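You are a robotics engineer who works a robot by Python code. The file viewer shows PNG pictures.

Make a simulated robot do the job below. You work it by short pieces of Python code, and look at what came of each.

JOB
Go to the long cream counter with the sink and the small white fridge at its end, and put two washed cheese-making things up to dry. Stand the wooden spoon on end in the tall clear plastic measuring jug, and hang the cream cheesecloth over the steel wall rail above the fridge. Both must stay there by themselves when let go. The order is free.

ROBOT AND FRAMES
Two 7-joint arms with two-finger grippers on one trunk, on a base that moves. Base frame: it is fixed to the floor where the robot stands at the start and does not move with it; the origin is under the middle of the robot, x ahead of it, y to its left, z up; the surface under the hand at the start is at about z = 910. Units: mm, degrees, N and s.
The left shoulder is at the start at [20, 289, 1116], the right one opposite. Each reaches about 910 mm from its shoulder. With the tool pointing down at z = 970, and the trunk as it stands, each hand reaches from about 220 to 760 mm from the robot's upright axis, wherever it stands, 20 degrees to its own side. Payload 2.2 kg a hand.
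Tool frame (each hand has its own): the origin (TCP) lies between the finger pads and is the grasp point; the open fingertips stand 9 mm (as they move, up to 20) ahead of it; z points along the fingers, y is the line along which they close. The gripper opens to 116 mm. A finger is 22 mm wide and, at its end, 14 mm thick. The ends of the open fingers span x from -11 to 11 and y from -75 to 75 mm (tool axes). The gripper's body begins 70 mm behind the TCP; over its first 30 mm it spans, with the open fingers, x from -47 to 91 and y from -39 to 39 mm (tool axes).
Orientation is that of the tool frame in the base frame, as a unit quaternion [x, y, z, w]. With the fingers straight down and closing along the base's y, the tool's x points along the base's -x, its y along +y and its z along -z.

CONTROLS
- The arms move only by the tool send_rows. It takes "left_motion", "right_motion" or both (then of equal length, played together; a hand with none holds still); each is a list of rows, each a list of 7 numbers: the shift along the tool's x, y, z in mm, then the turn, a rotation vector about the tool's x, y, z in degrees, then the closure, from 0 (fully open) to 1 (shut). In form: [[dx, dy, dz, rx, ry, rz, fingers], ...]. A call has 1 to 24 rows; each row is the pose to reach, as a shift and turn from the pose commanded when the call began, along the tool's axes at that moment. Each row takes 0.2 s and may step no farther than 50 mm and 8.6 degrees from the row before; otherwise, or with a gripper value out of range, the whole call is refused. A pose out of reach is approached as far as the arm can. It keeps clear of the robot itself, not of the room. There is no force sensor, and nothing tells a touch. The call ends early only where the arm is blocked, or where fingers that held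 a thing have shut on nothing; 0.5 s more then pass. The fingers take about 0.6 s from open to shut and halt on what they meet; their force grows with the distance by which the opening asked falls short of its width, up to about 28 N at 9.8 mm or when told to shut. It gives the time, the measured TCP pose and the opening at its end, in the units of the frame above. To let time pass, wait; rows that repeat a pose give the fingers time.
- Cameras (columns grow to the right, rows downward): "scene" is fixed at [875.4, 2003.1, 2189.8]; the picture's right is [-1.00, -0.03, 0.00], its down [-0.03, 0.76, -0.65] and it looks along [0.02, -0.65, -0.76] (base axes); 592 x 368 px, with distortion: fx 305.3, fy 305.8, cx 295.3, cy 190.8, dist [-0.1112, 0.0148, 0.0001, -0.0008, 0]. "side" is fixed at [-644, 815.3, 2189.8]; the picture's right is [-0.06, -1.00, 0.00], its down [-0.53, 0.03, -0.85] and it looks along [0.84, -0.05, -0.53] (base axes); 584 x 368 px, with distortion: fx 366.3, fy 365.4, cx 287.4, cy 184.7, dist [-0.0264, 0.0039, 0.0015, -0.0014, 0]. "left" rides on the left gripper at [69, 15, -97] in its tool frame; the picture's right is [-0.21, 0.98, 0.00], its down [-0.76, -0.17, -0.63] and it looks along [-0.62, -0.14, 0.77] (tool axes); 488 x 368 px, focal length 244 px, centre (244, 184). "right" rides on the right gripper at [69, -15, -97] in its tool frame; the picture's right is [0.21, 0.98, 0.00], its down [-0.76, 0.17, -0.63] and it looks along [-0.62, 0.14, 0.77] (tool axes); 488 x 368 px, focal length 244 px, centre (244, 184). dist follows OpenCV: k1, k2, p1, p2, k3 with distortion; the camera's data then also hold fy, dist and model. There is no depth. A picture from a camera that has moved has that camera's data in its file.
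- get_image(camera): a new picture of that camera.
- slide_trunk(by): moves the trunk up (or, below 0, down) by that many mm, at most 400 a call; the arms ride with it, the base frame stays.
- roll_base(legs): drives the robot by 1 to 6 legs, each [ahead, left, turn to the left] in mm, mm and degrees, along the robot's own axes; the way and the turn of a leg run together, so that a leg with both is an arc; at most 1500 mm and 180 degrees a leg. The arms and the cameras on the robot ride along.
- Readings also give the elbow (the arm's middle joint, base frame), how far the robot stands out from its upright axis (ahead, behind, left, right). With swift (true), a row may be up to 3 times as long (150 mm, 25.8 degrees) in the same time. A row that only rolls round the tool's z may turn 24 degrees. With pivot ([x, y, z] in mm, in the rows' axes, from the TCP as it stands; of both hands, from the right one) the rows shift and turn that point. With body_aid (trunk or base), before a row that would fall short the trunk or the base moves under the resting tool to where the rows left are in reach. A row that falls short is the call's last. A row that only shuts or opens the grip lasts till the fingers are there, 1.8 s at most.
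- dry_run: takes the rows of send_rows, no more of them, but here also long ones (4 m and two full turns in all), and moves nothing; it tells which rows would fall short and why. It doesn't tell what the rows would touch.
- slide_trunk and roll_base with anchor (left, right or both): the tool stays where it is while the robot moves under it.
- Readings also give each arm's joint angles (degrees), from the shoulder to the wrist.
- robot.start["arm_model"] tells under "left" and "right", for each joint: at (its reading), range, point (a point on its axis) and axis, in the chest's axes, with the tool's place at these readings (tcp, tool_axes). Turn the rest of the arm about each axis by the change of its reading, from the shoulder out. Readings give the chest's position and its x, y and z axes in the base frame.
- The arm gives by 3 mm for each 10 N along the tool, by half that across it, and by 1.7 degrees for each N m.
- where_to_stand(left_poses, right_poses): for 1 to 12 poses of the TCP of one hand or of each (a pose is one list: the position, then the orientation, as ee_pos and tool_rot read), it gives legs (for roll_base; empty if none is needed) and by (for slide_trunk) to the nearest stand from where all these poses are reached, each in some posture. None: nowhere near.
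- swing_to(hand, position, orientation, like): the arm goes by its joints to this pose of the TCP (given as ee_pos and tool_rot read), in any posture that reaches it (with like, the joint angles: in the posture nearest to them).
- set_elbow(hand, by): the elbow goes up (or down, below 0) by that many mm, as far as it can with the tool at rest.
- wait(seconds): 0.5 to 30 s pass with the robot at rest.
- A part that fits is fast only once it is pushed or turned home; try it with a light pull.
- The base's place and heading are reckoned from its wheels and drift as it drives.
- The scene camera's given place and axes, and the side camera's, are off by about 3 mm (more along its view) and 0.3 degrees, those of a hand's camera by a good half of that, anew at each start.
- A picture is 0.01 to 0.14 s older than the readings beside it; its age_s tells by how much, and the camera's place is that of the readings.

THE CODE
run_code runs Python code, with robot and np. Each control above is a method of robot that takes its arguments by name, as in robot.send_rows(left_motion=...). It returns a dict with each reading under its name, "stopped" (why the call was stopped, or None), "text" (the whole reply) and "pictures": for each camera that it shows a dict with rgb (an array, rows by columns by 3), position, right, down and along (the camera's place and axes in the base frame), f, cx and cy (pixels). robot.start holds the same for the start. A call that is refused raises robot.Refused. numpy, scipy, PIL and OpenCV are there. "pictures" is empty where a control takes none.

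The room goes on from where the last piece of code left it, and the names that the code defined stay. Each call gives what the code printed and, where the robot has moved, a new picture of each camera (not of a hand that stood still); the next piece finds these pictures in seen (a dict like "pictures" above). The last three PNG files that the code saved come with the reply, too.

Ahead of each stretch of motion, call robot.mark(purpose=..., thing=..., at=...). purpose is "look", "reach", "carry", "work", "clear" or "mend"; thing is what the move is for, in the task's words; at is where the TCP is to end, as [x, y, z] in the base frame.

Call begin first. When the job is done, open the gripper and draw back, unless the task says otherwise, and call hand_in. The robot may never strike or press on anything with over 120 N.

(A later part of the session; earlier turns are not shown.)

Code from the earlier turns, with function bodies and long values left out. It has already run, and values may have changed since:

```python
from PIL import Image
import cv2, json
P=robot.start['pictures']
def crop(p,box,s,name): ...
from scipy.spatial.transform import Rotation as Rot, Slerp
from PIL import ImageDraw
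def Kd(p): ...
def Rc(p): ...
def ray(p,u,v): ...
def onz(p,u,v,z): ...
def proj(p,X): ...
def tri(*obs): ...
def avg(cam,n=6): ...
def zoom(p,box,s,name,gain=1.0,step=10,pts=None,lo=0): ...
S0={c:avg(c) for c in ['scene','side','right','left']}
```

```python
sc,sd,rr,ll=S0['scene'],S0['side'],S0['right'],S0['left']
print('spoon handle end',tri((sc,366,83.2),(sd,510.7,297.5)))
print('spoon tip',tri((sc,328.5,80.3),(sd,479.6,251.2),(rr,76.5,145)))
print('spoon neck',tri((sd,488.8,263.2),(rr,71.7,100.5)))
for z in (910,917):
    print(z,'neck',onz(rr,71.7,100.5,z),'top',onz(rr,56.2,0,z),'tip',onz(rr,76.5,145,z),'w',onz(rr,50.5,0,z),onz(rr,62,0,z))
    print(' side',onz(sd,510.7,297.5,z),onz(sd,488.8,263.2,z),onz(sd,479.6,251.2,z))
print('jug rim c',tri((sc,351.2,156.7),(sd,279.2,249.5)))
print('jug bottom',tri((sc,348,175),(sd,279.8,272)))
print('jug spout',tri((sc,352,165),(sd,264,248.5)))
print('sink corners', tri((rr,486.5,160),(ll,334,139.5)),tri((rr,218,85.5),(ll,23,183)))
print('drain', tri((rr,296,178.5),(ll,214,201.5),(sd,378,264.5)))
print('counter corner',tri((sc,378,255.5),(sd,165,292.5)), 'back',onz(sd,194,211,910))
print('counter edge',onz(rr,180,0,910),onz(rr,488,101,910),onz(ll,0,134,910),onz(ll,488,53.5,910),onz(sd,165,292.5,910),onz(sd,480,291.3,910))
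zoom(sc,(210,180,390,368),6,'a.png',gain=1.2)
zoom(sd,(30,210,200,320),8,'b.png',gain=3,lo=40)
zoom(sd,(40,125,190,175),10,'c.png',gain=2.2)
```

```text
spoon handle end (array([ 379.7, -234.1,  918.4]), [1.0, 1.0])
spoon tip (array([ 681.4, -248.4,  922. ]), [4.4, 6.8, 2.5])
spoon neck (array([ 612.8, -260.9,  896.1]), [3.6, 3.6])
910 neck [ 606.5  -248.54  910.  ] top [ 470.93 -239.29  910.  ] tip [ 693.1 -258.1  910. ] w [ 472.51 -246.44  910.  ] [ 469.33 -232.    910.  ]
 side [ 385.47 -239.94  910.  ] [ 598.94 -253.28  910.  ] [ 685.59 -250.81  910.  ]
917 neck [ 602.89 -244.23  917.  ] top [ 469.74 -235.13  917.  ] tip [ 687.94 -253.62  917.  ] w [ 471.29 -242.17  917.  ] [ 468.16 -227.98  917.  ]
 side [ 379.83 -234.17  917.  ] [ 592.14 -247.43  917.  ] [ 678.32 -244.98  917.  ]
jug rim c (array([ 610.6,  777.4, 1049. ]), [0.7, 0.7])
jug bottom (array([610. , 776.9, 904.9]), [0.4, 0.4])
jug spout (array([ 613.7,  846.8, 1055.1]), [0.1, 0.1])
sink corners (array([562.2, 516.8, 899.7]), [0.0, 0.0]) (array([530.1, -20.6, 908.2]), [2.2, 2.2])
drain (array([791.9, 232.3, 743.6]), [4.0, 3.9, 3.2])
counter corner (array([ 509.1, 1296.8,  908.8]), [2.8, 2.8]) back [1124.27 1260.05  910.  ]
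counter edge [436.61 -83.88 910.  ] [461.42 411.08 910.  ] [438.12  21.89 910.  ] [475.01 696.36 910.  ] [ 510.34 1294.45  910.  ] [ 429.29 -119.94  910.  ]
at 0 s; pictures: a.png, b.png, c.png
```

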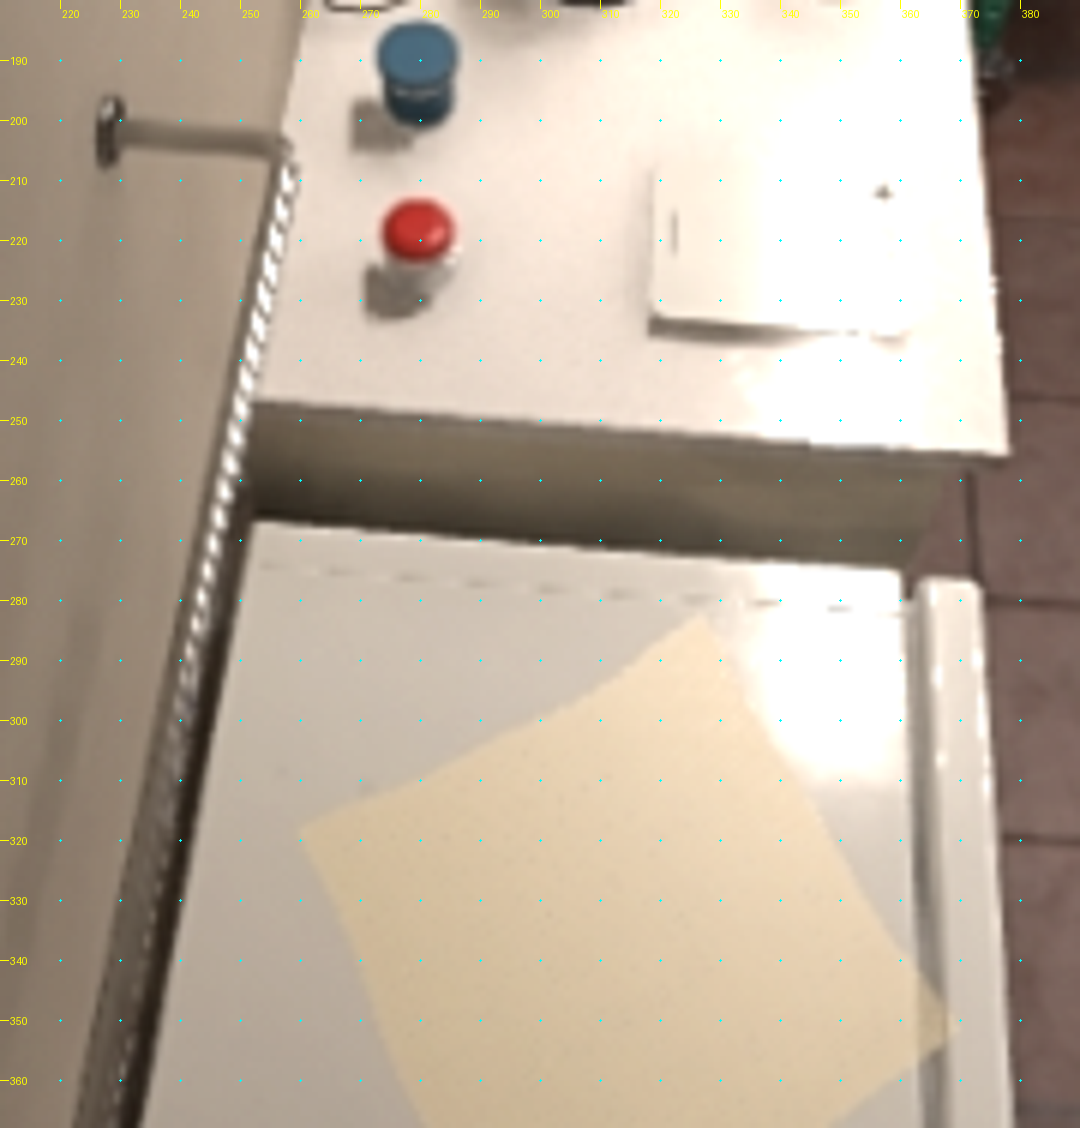

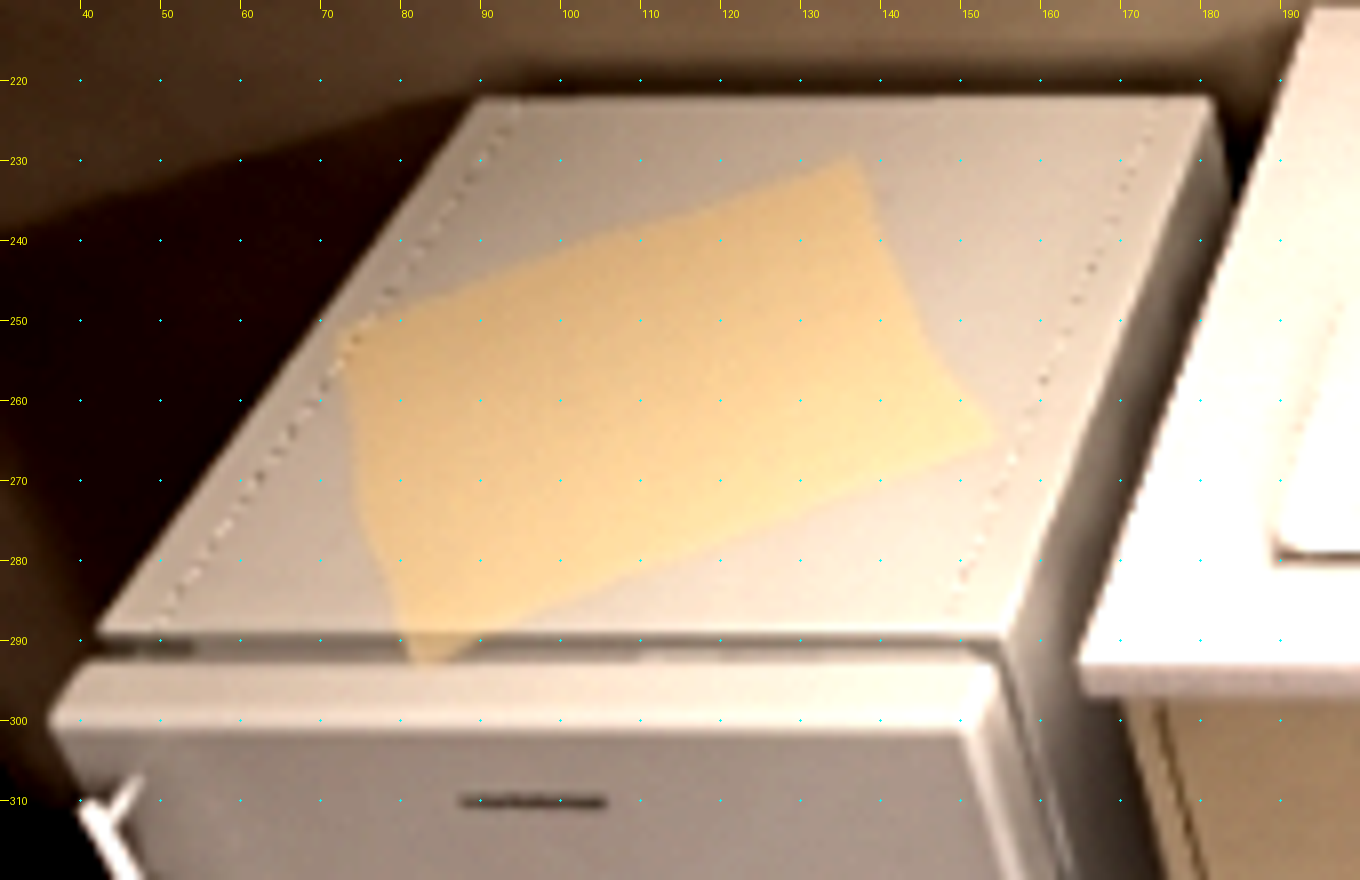

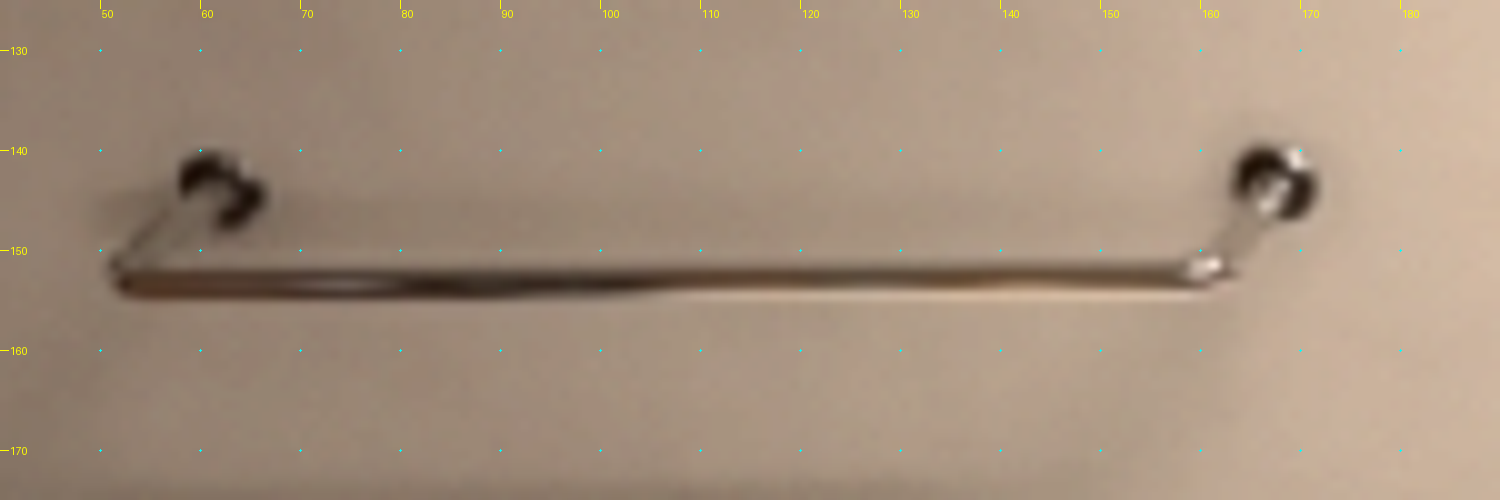

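```python
print('rail mount R',tri((sc,228,202),(sd,167.4,143.4)))
print('rail corner R',tri((sc,257.3,204.5),(sd,160.8,152.5)))
print('cloth back-right',tri((sc,259.8,318),(sd,137.3,229.3)))
print('cloth front-right',tri((sc,327.5,282),(sd,154.5,265)))
print('cloth front-left',tri((sc,370,352),(sd,82,294)))
print('fridge br',tri((sc,252,266.5),(sd,181.4,222)),'fr',tri((sc,360,275.3),(sd,155.6,289.5)))
for z in (850,):
    print('cloth back-left',onz(sd,72,251.3,z),'fridge',onz(sd,89.5,222,z),onz(sd,41.5,289.3,z),onz(sd,36,300.5,z),onz(sd,151,301,z))
Xr=tri((sc,257.3,204.5),(sd,160.8,152.5))[0]
print('rail L',onz(sd,52.2,153,Xr[2]),onz(sd,62,144.2,Xr[2]), onz(sc,226.5,368,Xr[2]),onz(sc,240.5,300,Xr[2]))
print('table', onz(sc,509,231,0),onz(sc,556,332,0),onz(sc,544,320,0),onz(sc,578,182,750))
print('floor corner',onz(sd,33,312,0),onz(sd,0,338,0))
print('fridge handle',onz(sd,40.5,311,780))
print('shelf',tri((sc,315.5,15),(sd,445.5,135)),tri((sc,277,15),(sd,430,115)))
print('tap top',tri((sc,300,68.5),(sd,385,171)))
print('kettle top',tri((sc,309.5,141),(sd,284,205)))
print('ladle end', onz(sc,354,76.5,935),onz(sc,354,78.5,910),onz(rr,0,20,930),onz(rr,30,100,920),onz(rr,46,152,915))
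print('robot wheels',onz(sc,420,196,40),onz(sc,375,194,40))
print(robot.dry_run.__doc__, [m for m in dir(robot) if not m.startswith('_')])
```

```text
rail mount R (array([1136.2, 1343.1, 1346.4]), [0.9, 0.9])
rail corner R (array([1030.2, 1352.4, 1347.8]), [0.3, 0.3])
cloth back-right (array([1045.3, 1583.6,  848.2]), [4.0, 4.0])
cloth front-right (array([ 746.6, 1410.5,  851.8]), [1.6, 1.6])
cloth front-left (array([ 579.8, 1711. ,  843.6]), [3.7, 3.7])
fridge br (array([1106.6, 1340.9,  844.7]), [0.9, 0.9]) fr (array([ 590.2, 1369.4,  843.2]), [1.8, 1.8])
cloth back-left [ 878.34 1878.5   850.  ] fridge [1132.91 1884.83  850.  ] [ 615.81 1909.85  850.  ] [ 548.41 1901.64  850.  ] [ 517.42 1369.99  850.  ]
rail L [1062.07 1903.26 1347.8 ] [1163.33 1900.24 1347.8 ] [1051.57 1871.92 1347.8 ] [1040.02 1693.93 1347.8 ]
table [-993.44  545.18    0.  ] [-1028.85  1436.07     0.  ] [-967.8  1343.07    0.  ] [-1091.83   626.63   750.  ]
floor corner [1197.89 2558.5     0.  ] [ 988.07 2672.88    0.  ]
fridge handle [ 545.89 1904.95  780.  ]
shelf (array([ 815.6,   13.8, 1512.6]), [6.0, 6.0]) (array([1055.7,   -9.4, 1507.5]), [0.4, 0.4])
tap top (array([ 905.2,  234. , 1273.7]), [0.2, 0.2])
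kettle top (array([ 842.6,  745. , 1128.7]), [2.6, 2.6])
ladle end [ 471.96 -307.37  935.  ] [ 467.33 -320.1   910.  ] [ 504.95 -302.6   930.  ] [ 614.72 -306.58  920.  ] [ 717.48 -313.18  915.  ]
robot wheels [-225.28  195.59   40.  ] [198.48 185.1   40.  ]
None ['Refused', 'start']
at 0 s; pictures: none, as the robot has not moved
```

```python
from scipy.optimize import least_squares
from scipy.interpolate import CubicSpline, PchipInterpolator
ST=dict(robot.start)
def upd(r):
    global ST
    ST={**ST,**{k:v for k,v in r.items() if k!='pictures'}}; return r
def pose(h):
    return np.array(ST[h+'_ee_pos'],float),Rot.from_quat(ST[h+'_tool_rot'])
DOWN=Rot.from_quat([0,1,0,0])
def Rz(a): return Rot.from_euler('z',a,degrees=True)
def Ry(a): return Rot.from_euler('y',a,degrees=True)
def Rx(a): return Rot.from_euler('x',a,degrees=True)
def ori(yaw,tilt,roll=0): return Rz(yaw)*Ry(-tilt)*DOWN*Rz(roll)
def torows(h,poses):
    p0,R0=pose(h)
    return [[*map(float,R0.inv().apply(np.array(p)-p0)),*map(float,(R0.inv()*R).as_rotvec(degrees=True)),float(np.clip(g,0,1))] for p,R,g in poses]
GR={'left':0.0,'right':0.0}
def dense(h,wps,N=400):
    p0,R0=pose(h); W=[(p0,R0,GR[h])]+list(wps)
    t=np.arange(len(W)); s=np.linspace(0,len(W)-1,N)
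    Ps=np.array([w[0] for w in W],float)
    Pd=PchipInterpolator(t,Ps)(s) if len(W)>2 else Ps[0]+np.outer(s,Ps[1]-Ps[0])
    Rd=Slerp(t,Rot.concatenate([w[1] for w in W]))(s)
    return Pd,Rd,np.interp(s,t,[w[2] for w in W])
def plan(wp,v=40,w=7,nmin=3):
    D={h:dense(h,x) for h,x in wp.items()}
    c=np.max([np.maximum(np.linalg.norm(np.diff(P_,axis=0),axis=1)/v,np.degrees((R_[:-1].inv()*R_[1:]).magnitude())/w) for P_,R_,_ in D.values()],axis=0)+1e-9
    C=np.r_[0,np.cumsum(c)]
    n=nmin
    while True:
        k=np.arange(n); sp=np.minimum(1,np.minimum((k+1)/2.6,(n-k)/3.0))
        if sp.sum()>=C[-1]: break
        n+=1
    f=np.cumsum(sp)/sp.sum()*C[-1]; idx=np.interp(f,C,np.arange(len(C)))
    out={}
    for h,(P_,R_,G_) in D.items():
        ii=np.arange(len(C)); Rs=Slerp(ii,R_)(np.clip(idx,0,ii[-1]))
        out[h]=[(np.array([np.interp(i,ii,P_[:,a]) for a in range(3)]),Rs[j],np.interp(i,ii,G_)) for j,i in enumerate(idx)]
    return out
def dry(pl):
    n=len(next(iter(pl.values()))); sel=list(range(n)) if n<=24 else list(np.linspace(0,n-1,24).round().astype(int))
    r=robot.dry_run(**{h+'_motion':torows(h,[x[i] for i in sel]) for h,x in pl.items()}); print(n,'rows:',r['text']); return r
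def run(pl,**kw):
    n=len(next(iter(pl.values())))
    for a in range(0,n,24):
        r=upd(robot.send_rows(**{h+'_motion':torows(h,x[a:a+24]) for h,x in pl.items()},**kw))
        for h,x in pl.items(): GR[h]=x[a:a+24][-1][2]
        if r['stopped']: print('STOPPED',r['stopped']); break
    print(r['text']); return r
AM=robot.start['arm_model']
def fk(h,q):
    m=AM[h]; R=Rot.identity(); t=np.zeros(3); pts=[]
    for i in range(7):
        p=np.array(m['point'][i]); a=np.array(m['axis'][i]); pts.append(R.apply(p)+t)
        Ri=Rot.from_rotvec(a/np.linalg.norm(a)*np.radians(q[i]-m['at'][i]))
        t=R.apply(p-Ri.apply(p))+t; R=R*Ri
    return R.apply(m['tcp'])+t,R*Rot.from_matrix(np.array(m['tool_axes']).T),np.array(pts)
def ik(h,p,R,q0,chest,head=0):
    pc=Rz(-head).apply(np.array(p)-chest); Rcc=Rz(-head)*R; rg=np.array(AM[h]['range']); q0=np.clip(q0,rg[:,0]+.5,rg[:,1]-.5)
    def f(q):
        a,b,_=fk(h,q); return np.r_[a-pc,3*(b*Rcc.inv()).as_rotvec(degrees=True),0.02*(q-q0)]
    s=least_squares(f,q0,bounds=(rg[:,0],rg[:,1])); return s.x,np.linalg.norm(s.fun[:6])
Rg=ori(-2.8,55); Pg=np.array([398,-234.5,917.])
pre=Pg-Rg.apply([0,0,65])
pl=plan({'right':[(pre,Rg,0.55)]}); dry(pl)
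for tz in (0,120,225):
    q=np.array(ST['right_joint angles'])
    for p,R,g in pl['right']+[(Pg,Rg,0)]:
        q,e=ik('right',p,R,q,np.array([3.7,1.6,1114.4+tz]))
    print(tz,q,e,fk('right',q)[2][3])
print(robot.where_to_stand(right_poses=[[*pre,*Rg.as_quat()],[*Pg,*Rg.as_quat()]])['text'])
zoom(sc,(360,130,440,210),12,'a.png',gain=2)
```

```text
12 rows: right hand would fall short: row 9, 10, 11, 12 (row 9: joint 1, 4 at its end (1 is at the shoulder); short by 37.0 mm and 5.0 degrees; the last pose is in reach with the trunk moved by 200.0 mm; with body_aid the robot looks for a place from which the rows are in reach)
0 [  77.41   46.16   85.45  144.   -154.97 -104.15   98.15] 39.33661843253474 [ 283.84 -531.6   -61.35]
120 [ 110.86   -0.26   14.71  140.63 -164.    -85.93  172.  ] 4.219233143099743 [ 366.82 -281.41  102.96]
225 [  93.63   -2.88   12.41  125.61 -164.    -88.03  172.  ] 11.951167732222467 [ 380.68 -265.74   -5.79]
legs: []
by: 200.0
at 0 s; pictures: scene, side, a.png
```

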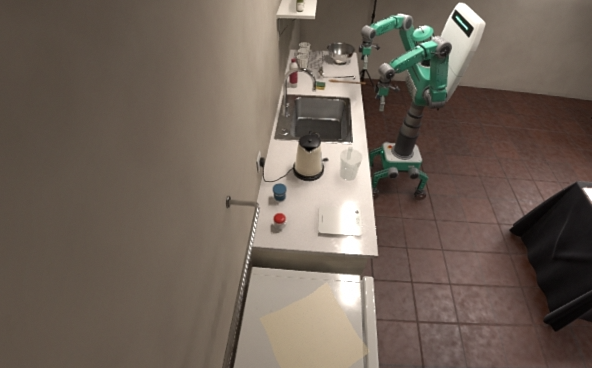

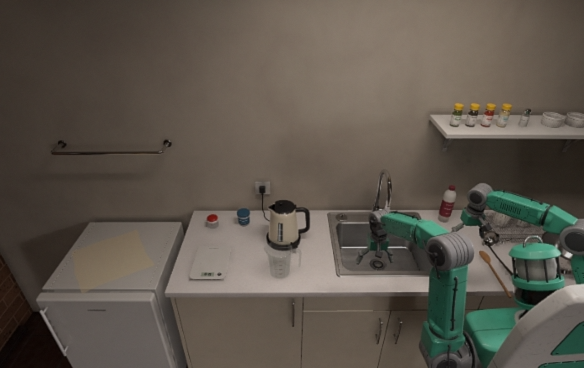

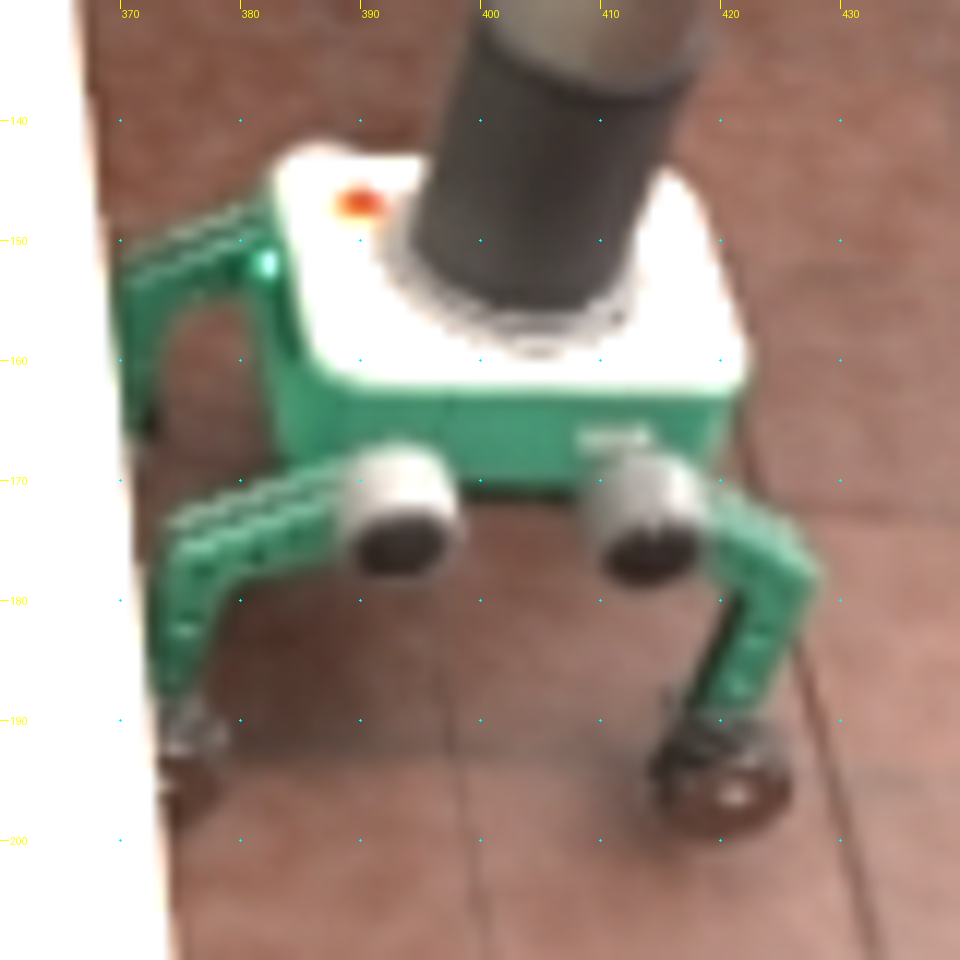

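```python
Rg=ori(-3.2,0)
pl=plan({'right':[([460,-205,1065],Rg,0.5),([456,-236,985],Rg,0.62)]}); r=dry(pl)
if 'short' not in r['text']:
    robot.mark(purpose='reach',thing='wooden spoon',at=[456,-236,930])
    run(pl)
    p=avg('right',4); R1=p
    zoom(p,(0,0,488,368),3,'a.png',step=20,pts=[[456,-236,917],[380,-234,917],[683,-248,920],[600,-245,917]])
```

```text
11 rows: every row is in reach
time: 3.3
left_ee_pos: [417.7, 403.7, 1148.0]
left_tool_rot: [0.0, 1.0, -0.001, -0.001]
left_gripper_width: 113.9
left_joint angles: [170.0, 0.5, -18.0, 104.9, 2.9, -65.3, -19.0]
left_elbow: [115.7, 301.3, 1468.1]
right_ee_pos: [453.8, -239.1, 989.0]
right_tool_rot: [0.03, 1.0, 0.002, -0.001]
right_gripper_width: 42.8
right_joint angles: [151.9, 9.3, 15.2, 112.6, -21.7, -43.9, 28.8]
right_elbow: [217.8, -338.5, 1420.2]
right joints allow a turn about the tool's z of: [130.0, -230.0]
trunk travel left (down, up): [-259.0, 231.0]
robot x, y, heading: [-0.6, 0.9, -0.0]
stands out: [512.0, 275.0, 479.0, 402.0]
chest position: [3.1, 0.3, 1114.7]
chest axes: [[1.0, 0.0, -0.0031], [0.0, 1.0, -0.0005], [0.0031, 0.0005, 1.0]]
at 3 s; pictures: scene, right, side, a.png
```

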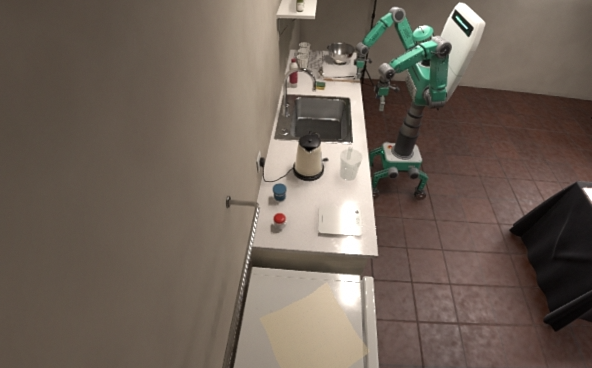

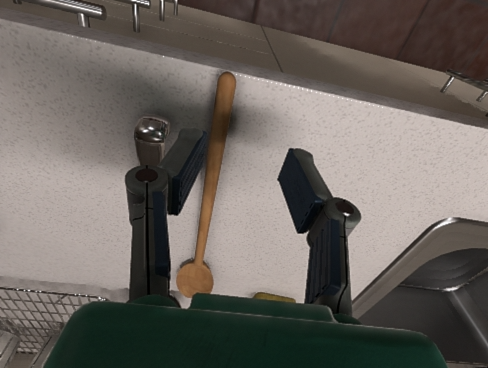

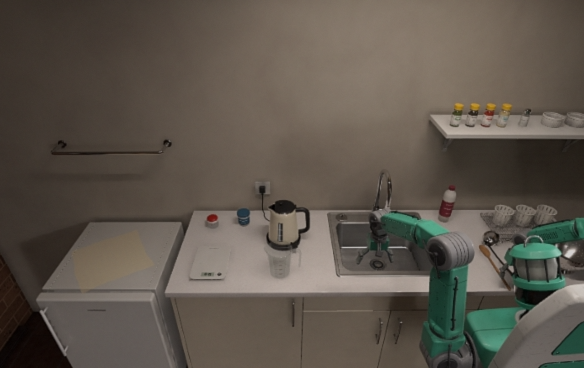

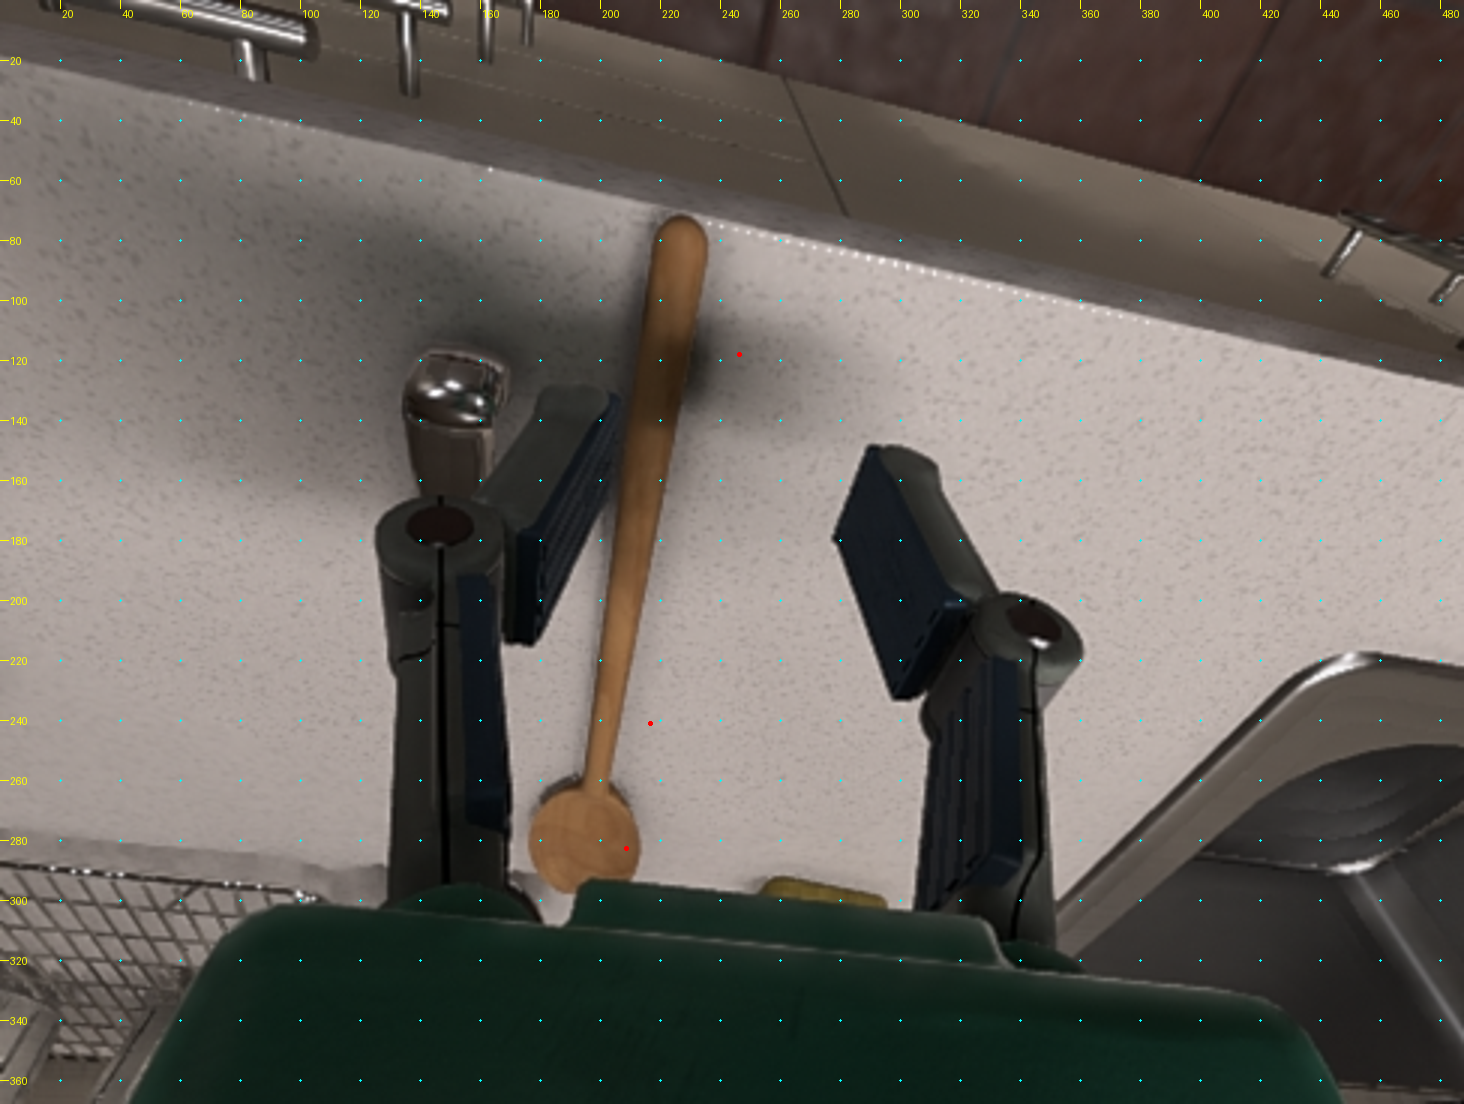

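```python
print({k:v for k,v in R1.items() if k!='rgb'})
r=robot.get_image(camera='right'); print(r['text'])
print('neck',tri((rr,71.7,100.5),(R1,199,262)))
for z in (895,900,905,910,917):
    print(z,'end',onz(R1,227,78,z),'mid',onz(R1,215,160,z),'neck',onz(R1,199,262,z),'| first view',onz(rr,56.2,0,z),onz(rr,71.7,100.5,z))
    print('   edge',onz(R1,0,20,z),onz(R1,240,75.5,z),onz(R1,488,129,z),'|',onz(rr,180,0,z),onz(rr,488,101,z),'|',onz(ll,0,134,z),onz(ll,488,53.5,z))
def ortho(p,z,x0,x1,y0,y1,s=2):
    xs=np.arange(x1,x0,-1/s); ys=np.arange(y1,y0,-1/s)
    Y,X=np.meshgrid(ys,xs); uv=proj(p,np.c_[X.ravel(),Y.ravel(),np.full(X.size,z)]).reshape(*X.shape,2).astype(np.float32)-0.5
    return cv2.remap(p['rgb'],uv[...,0],uv[...,1],cv2.INTER_CUBIC)
S1={c:avg(c,4) for c in ['scene','side']}
a=np.hstack([ortho(p,905,350,800,-400,50,1.3) for p in (rr,R1,sd)]); Image.fromarray(a).save('a.png')
p0,R0=pose('right')
tips=[p0+R0.apply([0,y,20]) for y in(-28,28)]
pl0,Rl0=pose('left'); tips+=[pl0+Rl0.apply([0,y,9]) for y in(-66,66)]
zoom(S1['scene'],(320,40,400,120),12,'b.png',pts=tips)
zoom(S1['side'],(340,220,540,310),8,'c.png',gain=1.4,pts=tips)
```

```text
{'position': array([ 382.9, -250.2, 1083.7]), 'right': array([-0.16,  0.99,  0.  ]), 'down': array([0.77, 0.12, 0.63]), 'along': array([ 0.62,  0.1 , -0.78]), 'f': 244.3, 'cx': 244.0, 'cy': 184.0, 'age_s': 0.02}
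taken
neck (array([ 606. , -251.6,  928.8]), [13.6, 13.6])
895 end [ 436.92 -253.5   895.  ] mid [ 510.21 -256.33  895.  ] neck [ 676.78 -264.2   895.  ] | first view [ 473.5  -248.18  895.  ] [ 614.25 -257.79  895.  ]
   edge [ 424.15 -401.34  895.  ] [ 433.72 -244.3   895.  ] [443.7  -30.88 895.  ] | [437.87 -86.84 895.  ] [463.62 427.04 895.  ] | [442.2    3.99 895.  ] [480.75 708.84 895.  ]
900 end [ 435.49 -253.41  900.  ] mid [ 506.84 -256.17  900.  ] neck [ 669.   -263.83  900.  ] | first view [ 472.64 -245.22  900.  ] [ 611.67 -254.71  900.  ]
   edge [ 423.05 -397.34  900.  ] [ 432.37 -244.46  900.  ] [442.09 -36.69 900.  ] | [437.45 -85.85 900.  ] [462.89 421.72 900.  ] | [440.84   9.95 900.  ] [478.84 704.68 900.  ]
905 end [ 434.06 -253.32  905.  ] mid [ 503.46 -256.01  905.  ] neck [ 661.21 -263.46  905.  ] | first view [ 471.79 -242.25  905.  ] [ 609.08 -251.63  905.  ]
   edge [ 421.96 -393.33  905.  ] [ 431.02 -244.61  905.  ] [440.48 -42.5  905.  ] | [437.03 -84.86 905.  ] [462.15 416.4  905.  ] | [439.48  15.92 905.  ] [476.92 700.52 905.  ]
910 end [ 432.62 -253.23  910.  ] mid [ 500.09 -255.85  910.  ] neck [ 653.42 -263.08  910.  ] | first view [ 470.93 -239.29  910.  ] [ 606.5  -248.54  910.  ]
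   edge [ 420.87 -389.33  910.  ] [ 429.68 -244.77  910.  ] [438.87 -48.31 910.  ] | [436.61 -83.88 910.  ] [461.42 411.08 910.  ] | [438.12  21.89 910.  ] [475.01 696.36 910.  ]
917 end [ 430.62 -253.11  917.  ] mid [ 495.37 -255.62  917.  ] neck [ 642.52 -262.57  917.  ] | first view [ 469.74 -235.13  917.  ] [ 602.89 -244.23  917.  ]
   edge [ 419.34 -383.72  917.  ] [ 427.79 -244.99  917.  ] [436.61 -56.45 917.  ] | [436.03 -82.5  917.  ] [460.39 403.64 917.  ] | [436.22  30.25 917.  ] [472.33 690.54 917.  ]
at 3 s; pictures: a.png, b.png, c.png
```

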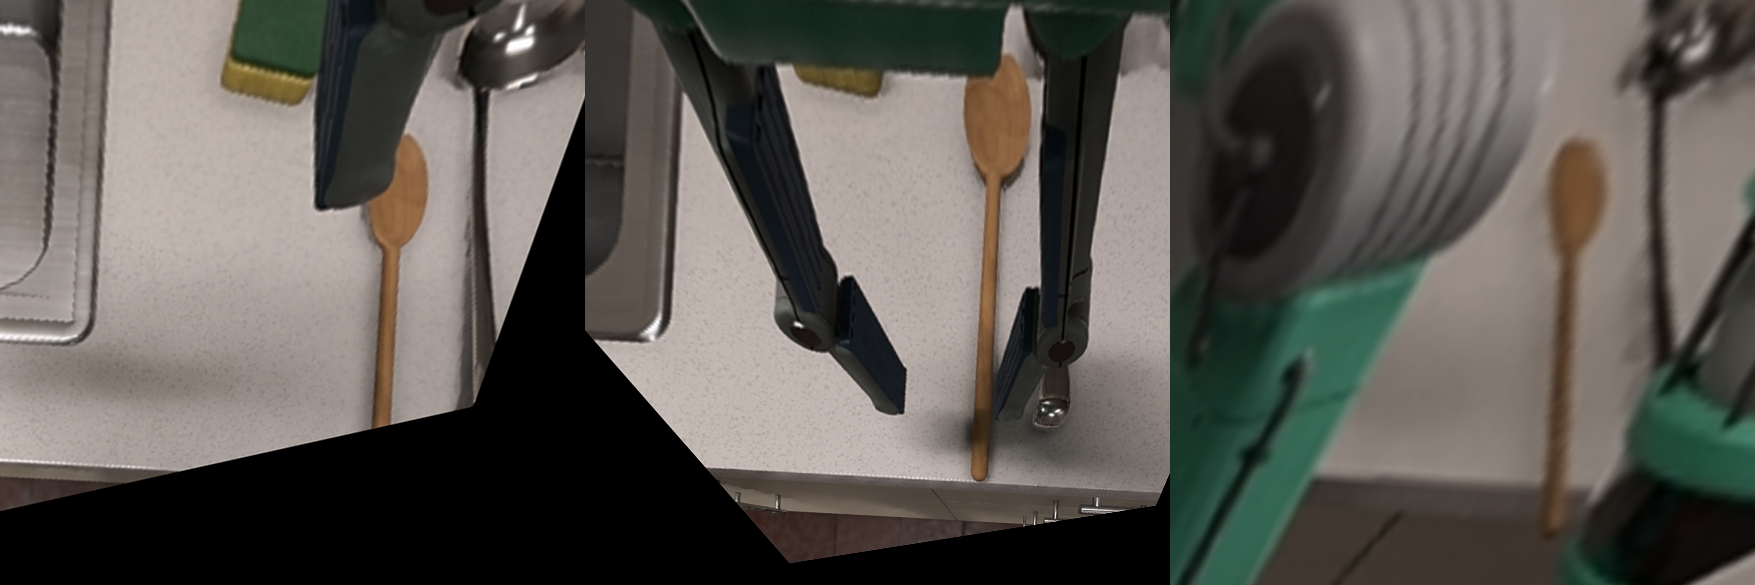

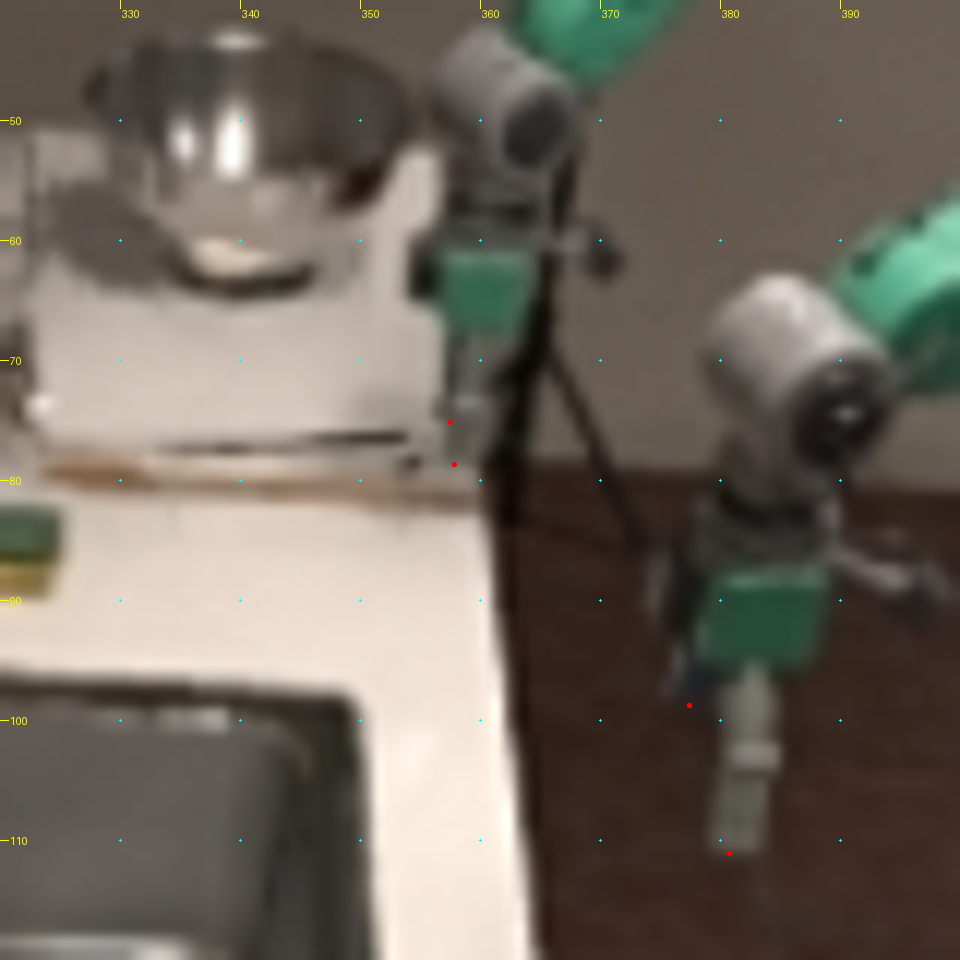

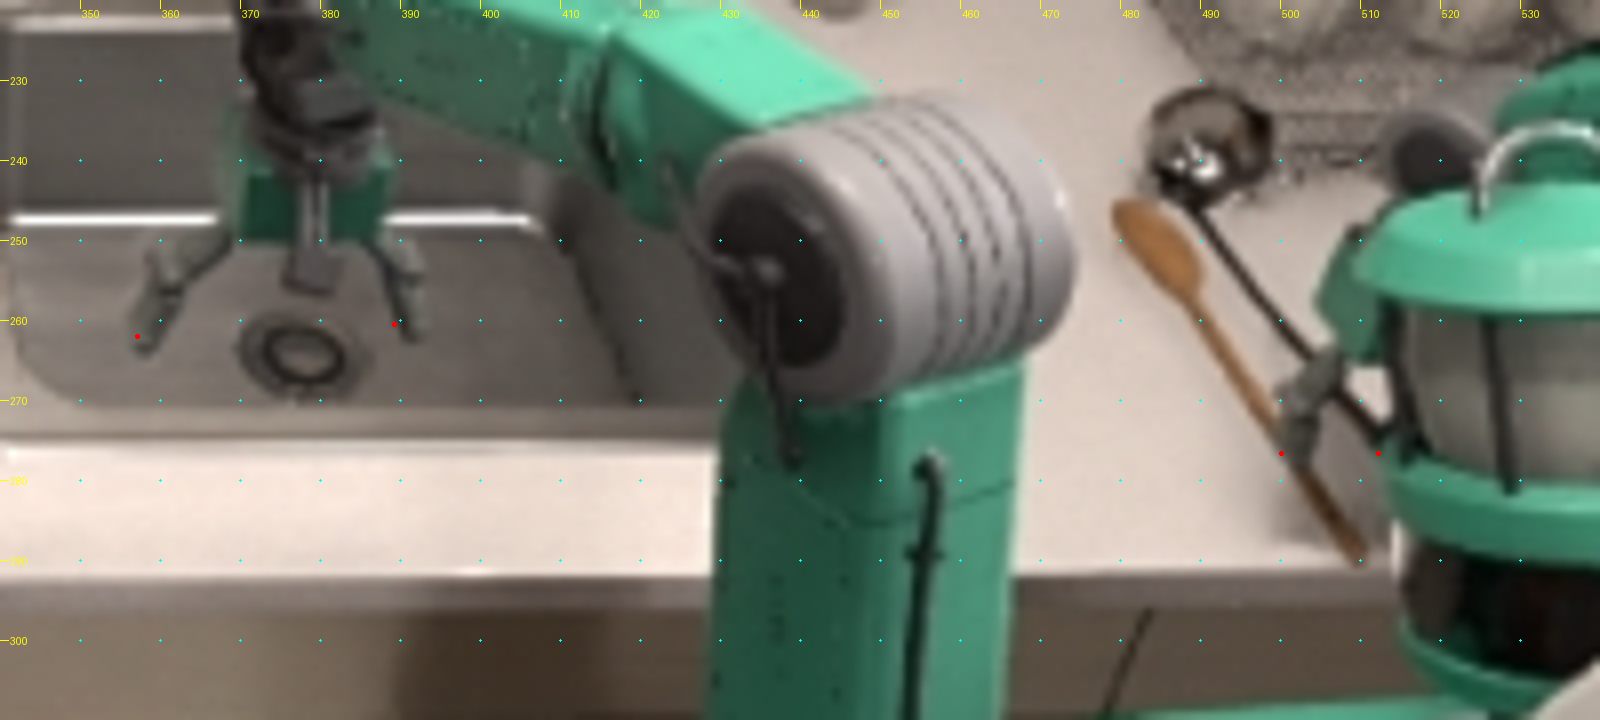

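```python
R1=avg('right',6)
# counter height from speckle/sink correlation between the two hand views
def hp(a):
    g=cv2.cvtColor(a,cv2.COLOR_RGB2GRAY).astype(np.float32); return cv2.GaussianBlur(g,(0,0),1.5)-cv2.GaussianBlur(g,(0,0),8)
for z in (900,904,908,912):
    out=[]
    for box in [(450,540,-200,-90),(500,600,-130,-40),(510,570,-40,10)]:
        A=hp(ortho(rr,z,box[0]-15,box[1]+15,box[2]-15,box[3]+15)); B=hp(ortho(R1,z,*box))
        m=cv2.matchTemplate(A,B,cv2.TM_CCOEFF_NORMED); i=np.unravel_index(m.argmax(),m.shape); out.append((round(float(m.max()),2),(30-i[0])/2,(30-i[1])/2))
    print(z,out)
print('ladle end',tri((R1,150,132),(S1['scene'],354,76.6)),tri((R1,153,119),(S1['scene'],354,79)))
for z in (920,930,940): print(z,onz(R1,166,140,z),onz(R1,135,140,z),onz(R1,170,124,z))
rgb=R1['rgb'].astype(float); m=(rgb[...,0]-rgb[...,2])/(rgb.sum(2)+1)
for v in (85,100,120,160,180,200,230,255):
    us=np.where(m[v,180:250]>0.15)[0]+180
    a,b=onz(R1,us[0],v+.5,914),onz(R1,us[-1]+1,v+.5,914); print(v,(a+b)/2,np.linalg.norm(a-b))
# finger tip in tool frame
p0,R0=pose('right')
def ontool(p,u,v,h,ax,val,ps=None):
    p0,R0=ps or pose(h); o,r=ray(p,u,v); o=R0.inv().apply(o-p0); r=R0.inv().apply(r); return o+r*(val-o[ax])/r[ax]
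print(R0.inv().apply(R1['position']-p0))
print('tip',ontool(R1,289.5,148.5,'right',0,11),ontool(R1,277.5,180,'right',0,-11),ontool(R1,207,132,'right',0,11))
zoom(R1,(110,60,370,260),5,'a.png',gain=1.7)
```

```text
900 [(0.04, np.float64(12.5), np.float64(13.0)), (0.07, np.float64(-4.5), np.float64(-12.0)), (0.77, np.float64(-4.5), np.float64(-14.5))]
904 [(0.05, np.float64(12.5), np.float64(15.0)), (0.08, np.float64(-2.5), np.float64(-7.5)), (0.73, np.float64(-2.5), np.float64(-9.0))]
908 [(0.04, np.float64(-12.5), np.float64(-1.5)), (0.09, np.float64(-0.5), np.float64(-2.5)), (0.68, np.float64(-1.0), np.float64(-3.0))]
912 [(0.04, np.float64(-9.0), np.float64(-7.0)), (0.11, np.float64(1.5), np.float64(2.0)), (0.63, np.float64(1.0), np.float64(2.5))]
ladle end (array([ 470.6, -301.5,  935. ]), [2.9, 2.9]) (array([ 469.1, -304. ,  913.9]), [0.6, 0.6])
920 [ 481.03 -293.39  920.  ] [ 484.6  -316.37  920.  ] [ 467.42 -289.99  920.  ]
930 [ 475.04 -290.75  930.  ] [ 478.38 -312.33  930.  ] [ 462.26 -287.56  930.  ]
940 [ 469.04 -288.11  940.  ] [ 472.17 -308.29  940.  ] [ 457.09 -285.13  940.  ]
85 [ 436.32 -252.95  914.  ] 12.803497034266794
100 [ 446.73 -253.55  914.  ] 12.601916313676892
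120 [ 461.86 -253.82  914.  ] 14.030880089104059
160 [ 497.95 -256.08  914.  ] 12.439203683340986
180 [ 519.48 -257.    914.  ] 11.487219292810238
200 [ 544.11 -258.52  914.  ] 11.347021959468728
230 [ 588.27 -260.98  914.  ] 10.567332644669749
255 [ 633.77 -262.75  914.  ] 10.543809407091558
[ 70.31 -14.96 -94.61]
tip [11.   22.31 15.5 ] [-11.    22.78  16.44] [ 11.   -20.74  15.88]
at 3 s; pictures: a.png
```

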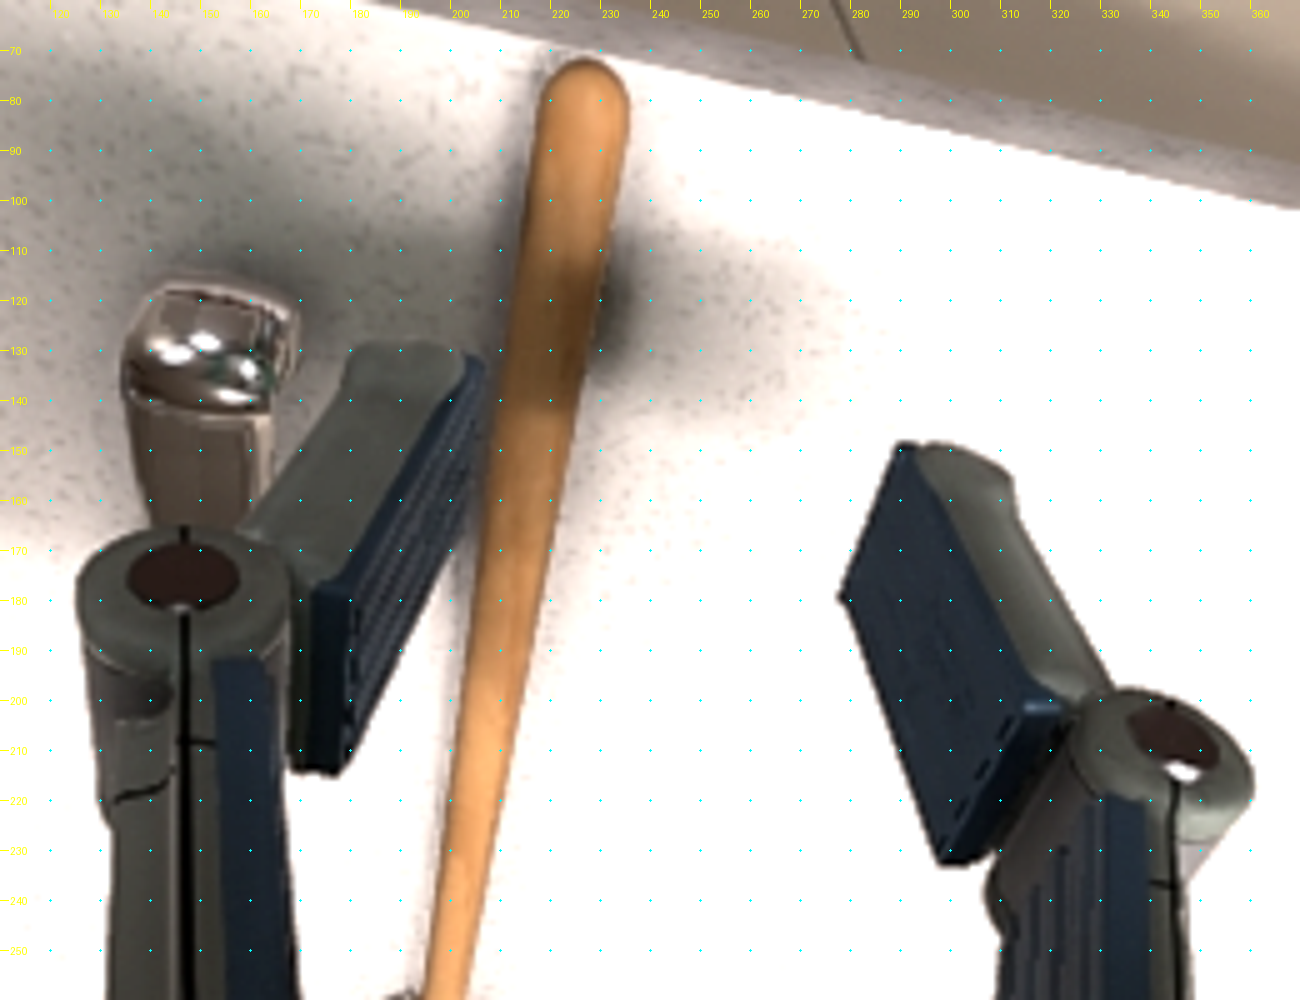

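```python
ST['right_ee_pos']=[453.3,-239.1,987.0]
Rg=ori(-3.0,0)
pl=plan({'right':[([503,-254.8,960],Rg,0.76),([505,-255.2,931],Rg,0.76)]},v=20); r=dry(pl)
if 'short' not in r['text']:
    robot.mark(purpose='reach',thing='wooden spoon',at=[505,-255,931])
    run(pl)
    R2=avg('right',3); print(R2['position'])
    zoom(R2,(110,20,370,300),4,'a.png',gain=1.6)
```

```text
7 rows: every row is in reach
time: 5.1
left_ee_pos: [418.0, 403.6, 1147.9]
left_tool_rot: [0.0, 1.0, -0.001, -0.001]
left_gripper_width: 113.9
left_joint angles: [170.1, 0.5, -18.0, 105.0, 2.9, -65.3, -19.0]
left_elbow: [110.6, 302.3, 1469.0]
right_ee_pos: [505.8, -253.7, 930.9]
right_tool_rot: [0.027, 1.0, -0.003, 0.002]
right_gripper_width: 26.0
right_joint angles: [140.4, 9.4, 14.0, 103.6, -25.3, -41.2, 27.5]
right_elbow: [272.8, -341.1, 1376.6]
right joints allow a turn about the tool's z of: [140.0, -230.0]
trunk travel left (down, up): [-259.0, 231.0]
robot x, y, heading: [-0.6, 0.9, -0.0]
stands out: [563.0, 275.0, 479.0, 404.0]
chest position: [3.8, 0.6, 1114.4]
chest axes: [[1.0, 0.0, -0.0037], [0.0, 1.0, -0.0004], [0.0037, 0.0004, 1.0]]
[ 435.3 -265.9 1027. ]
at 5 s; pictures: scene, right, side, a.png
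```

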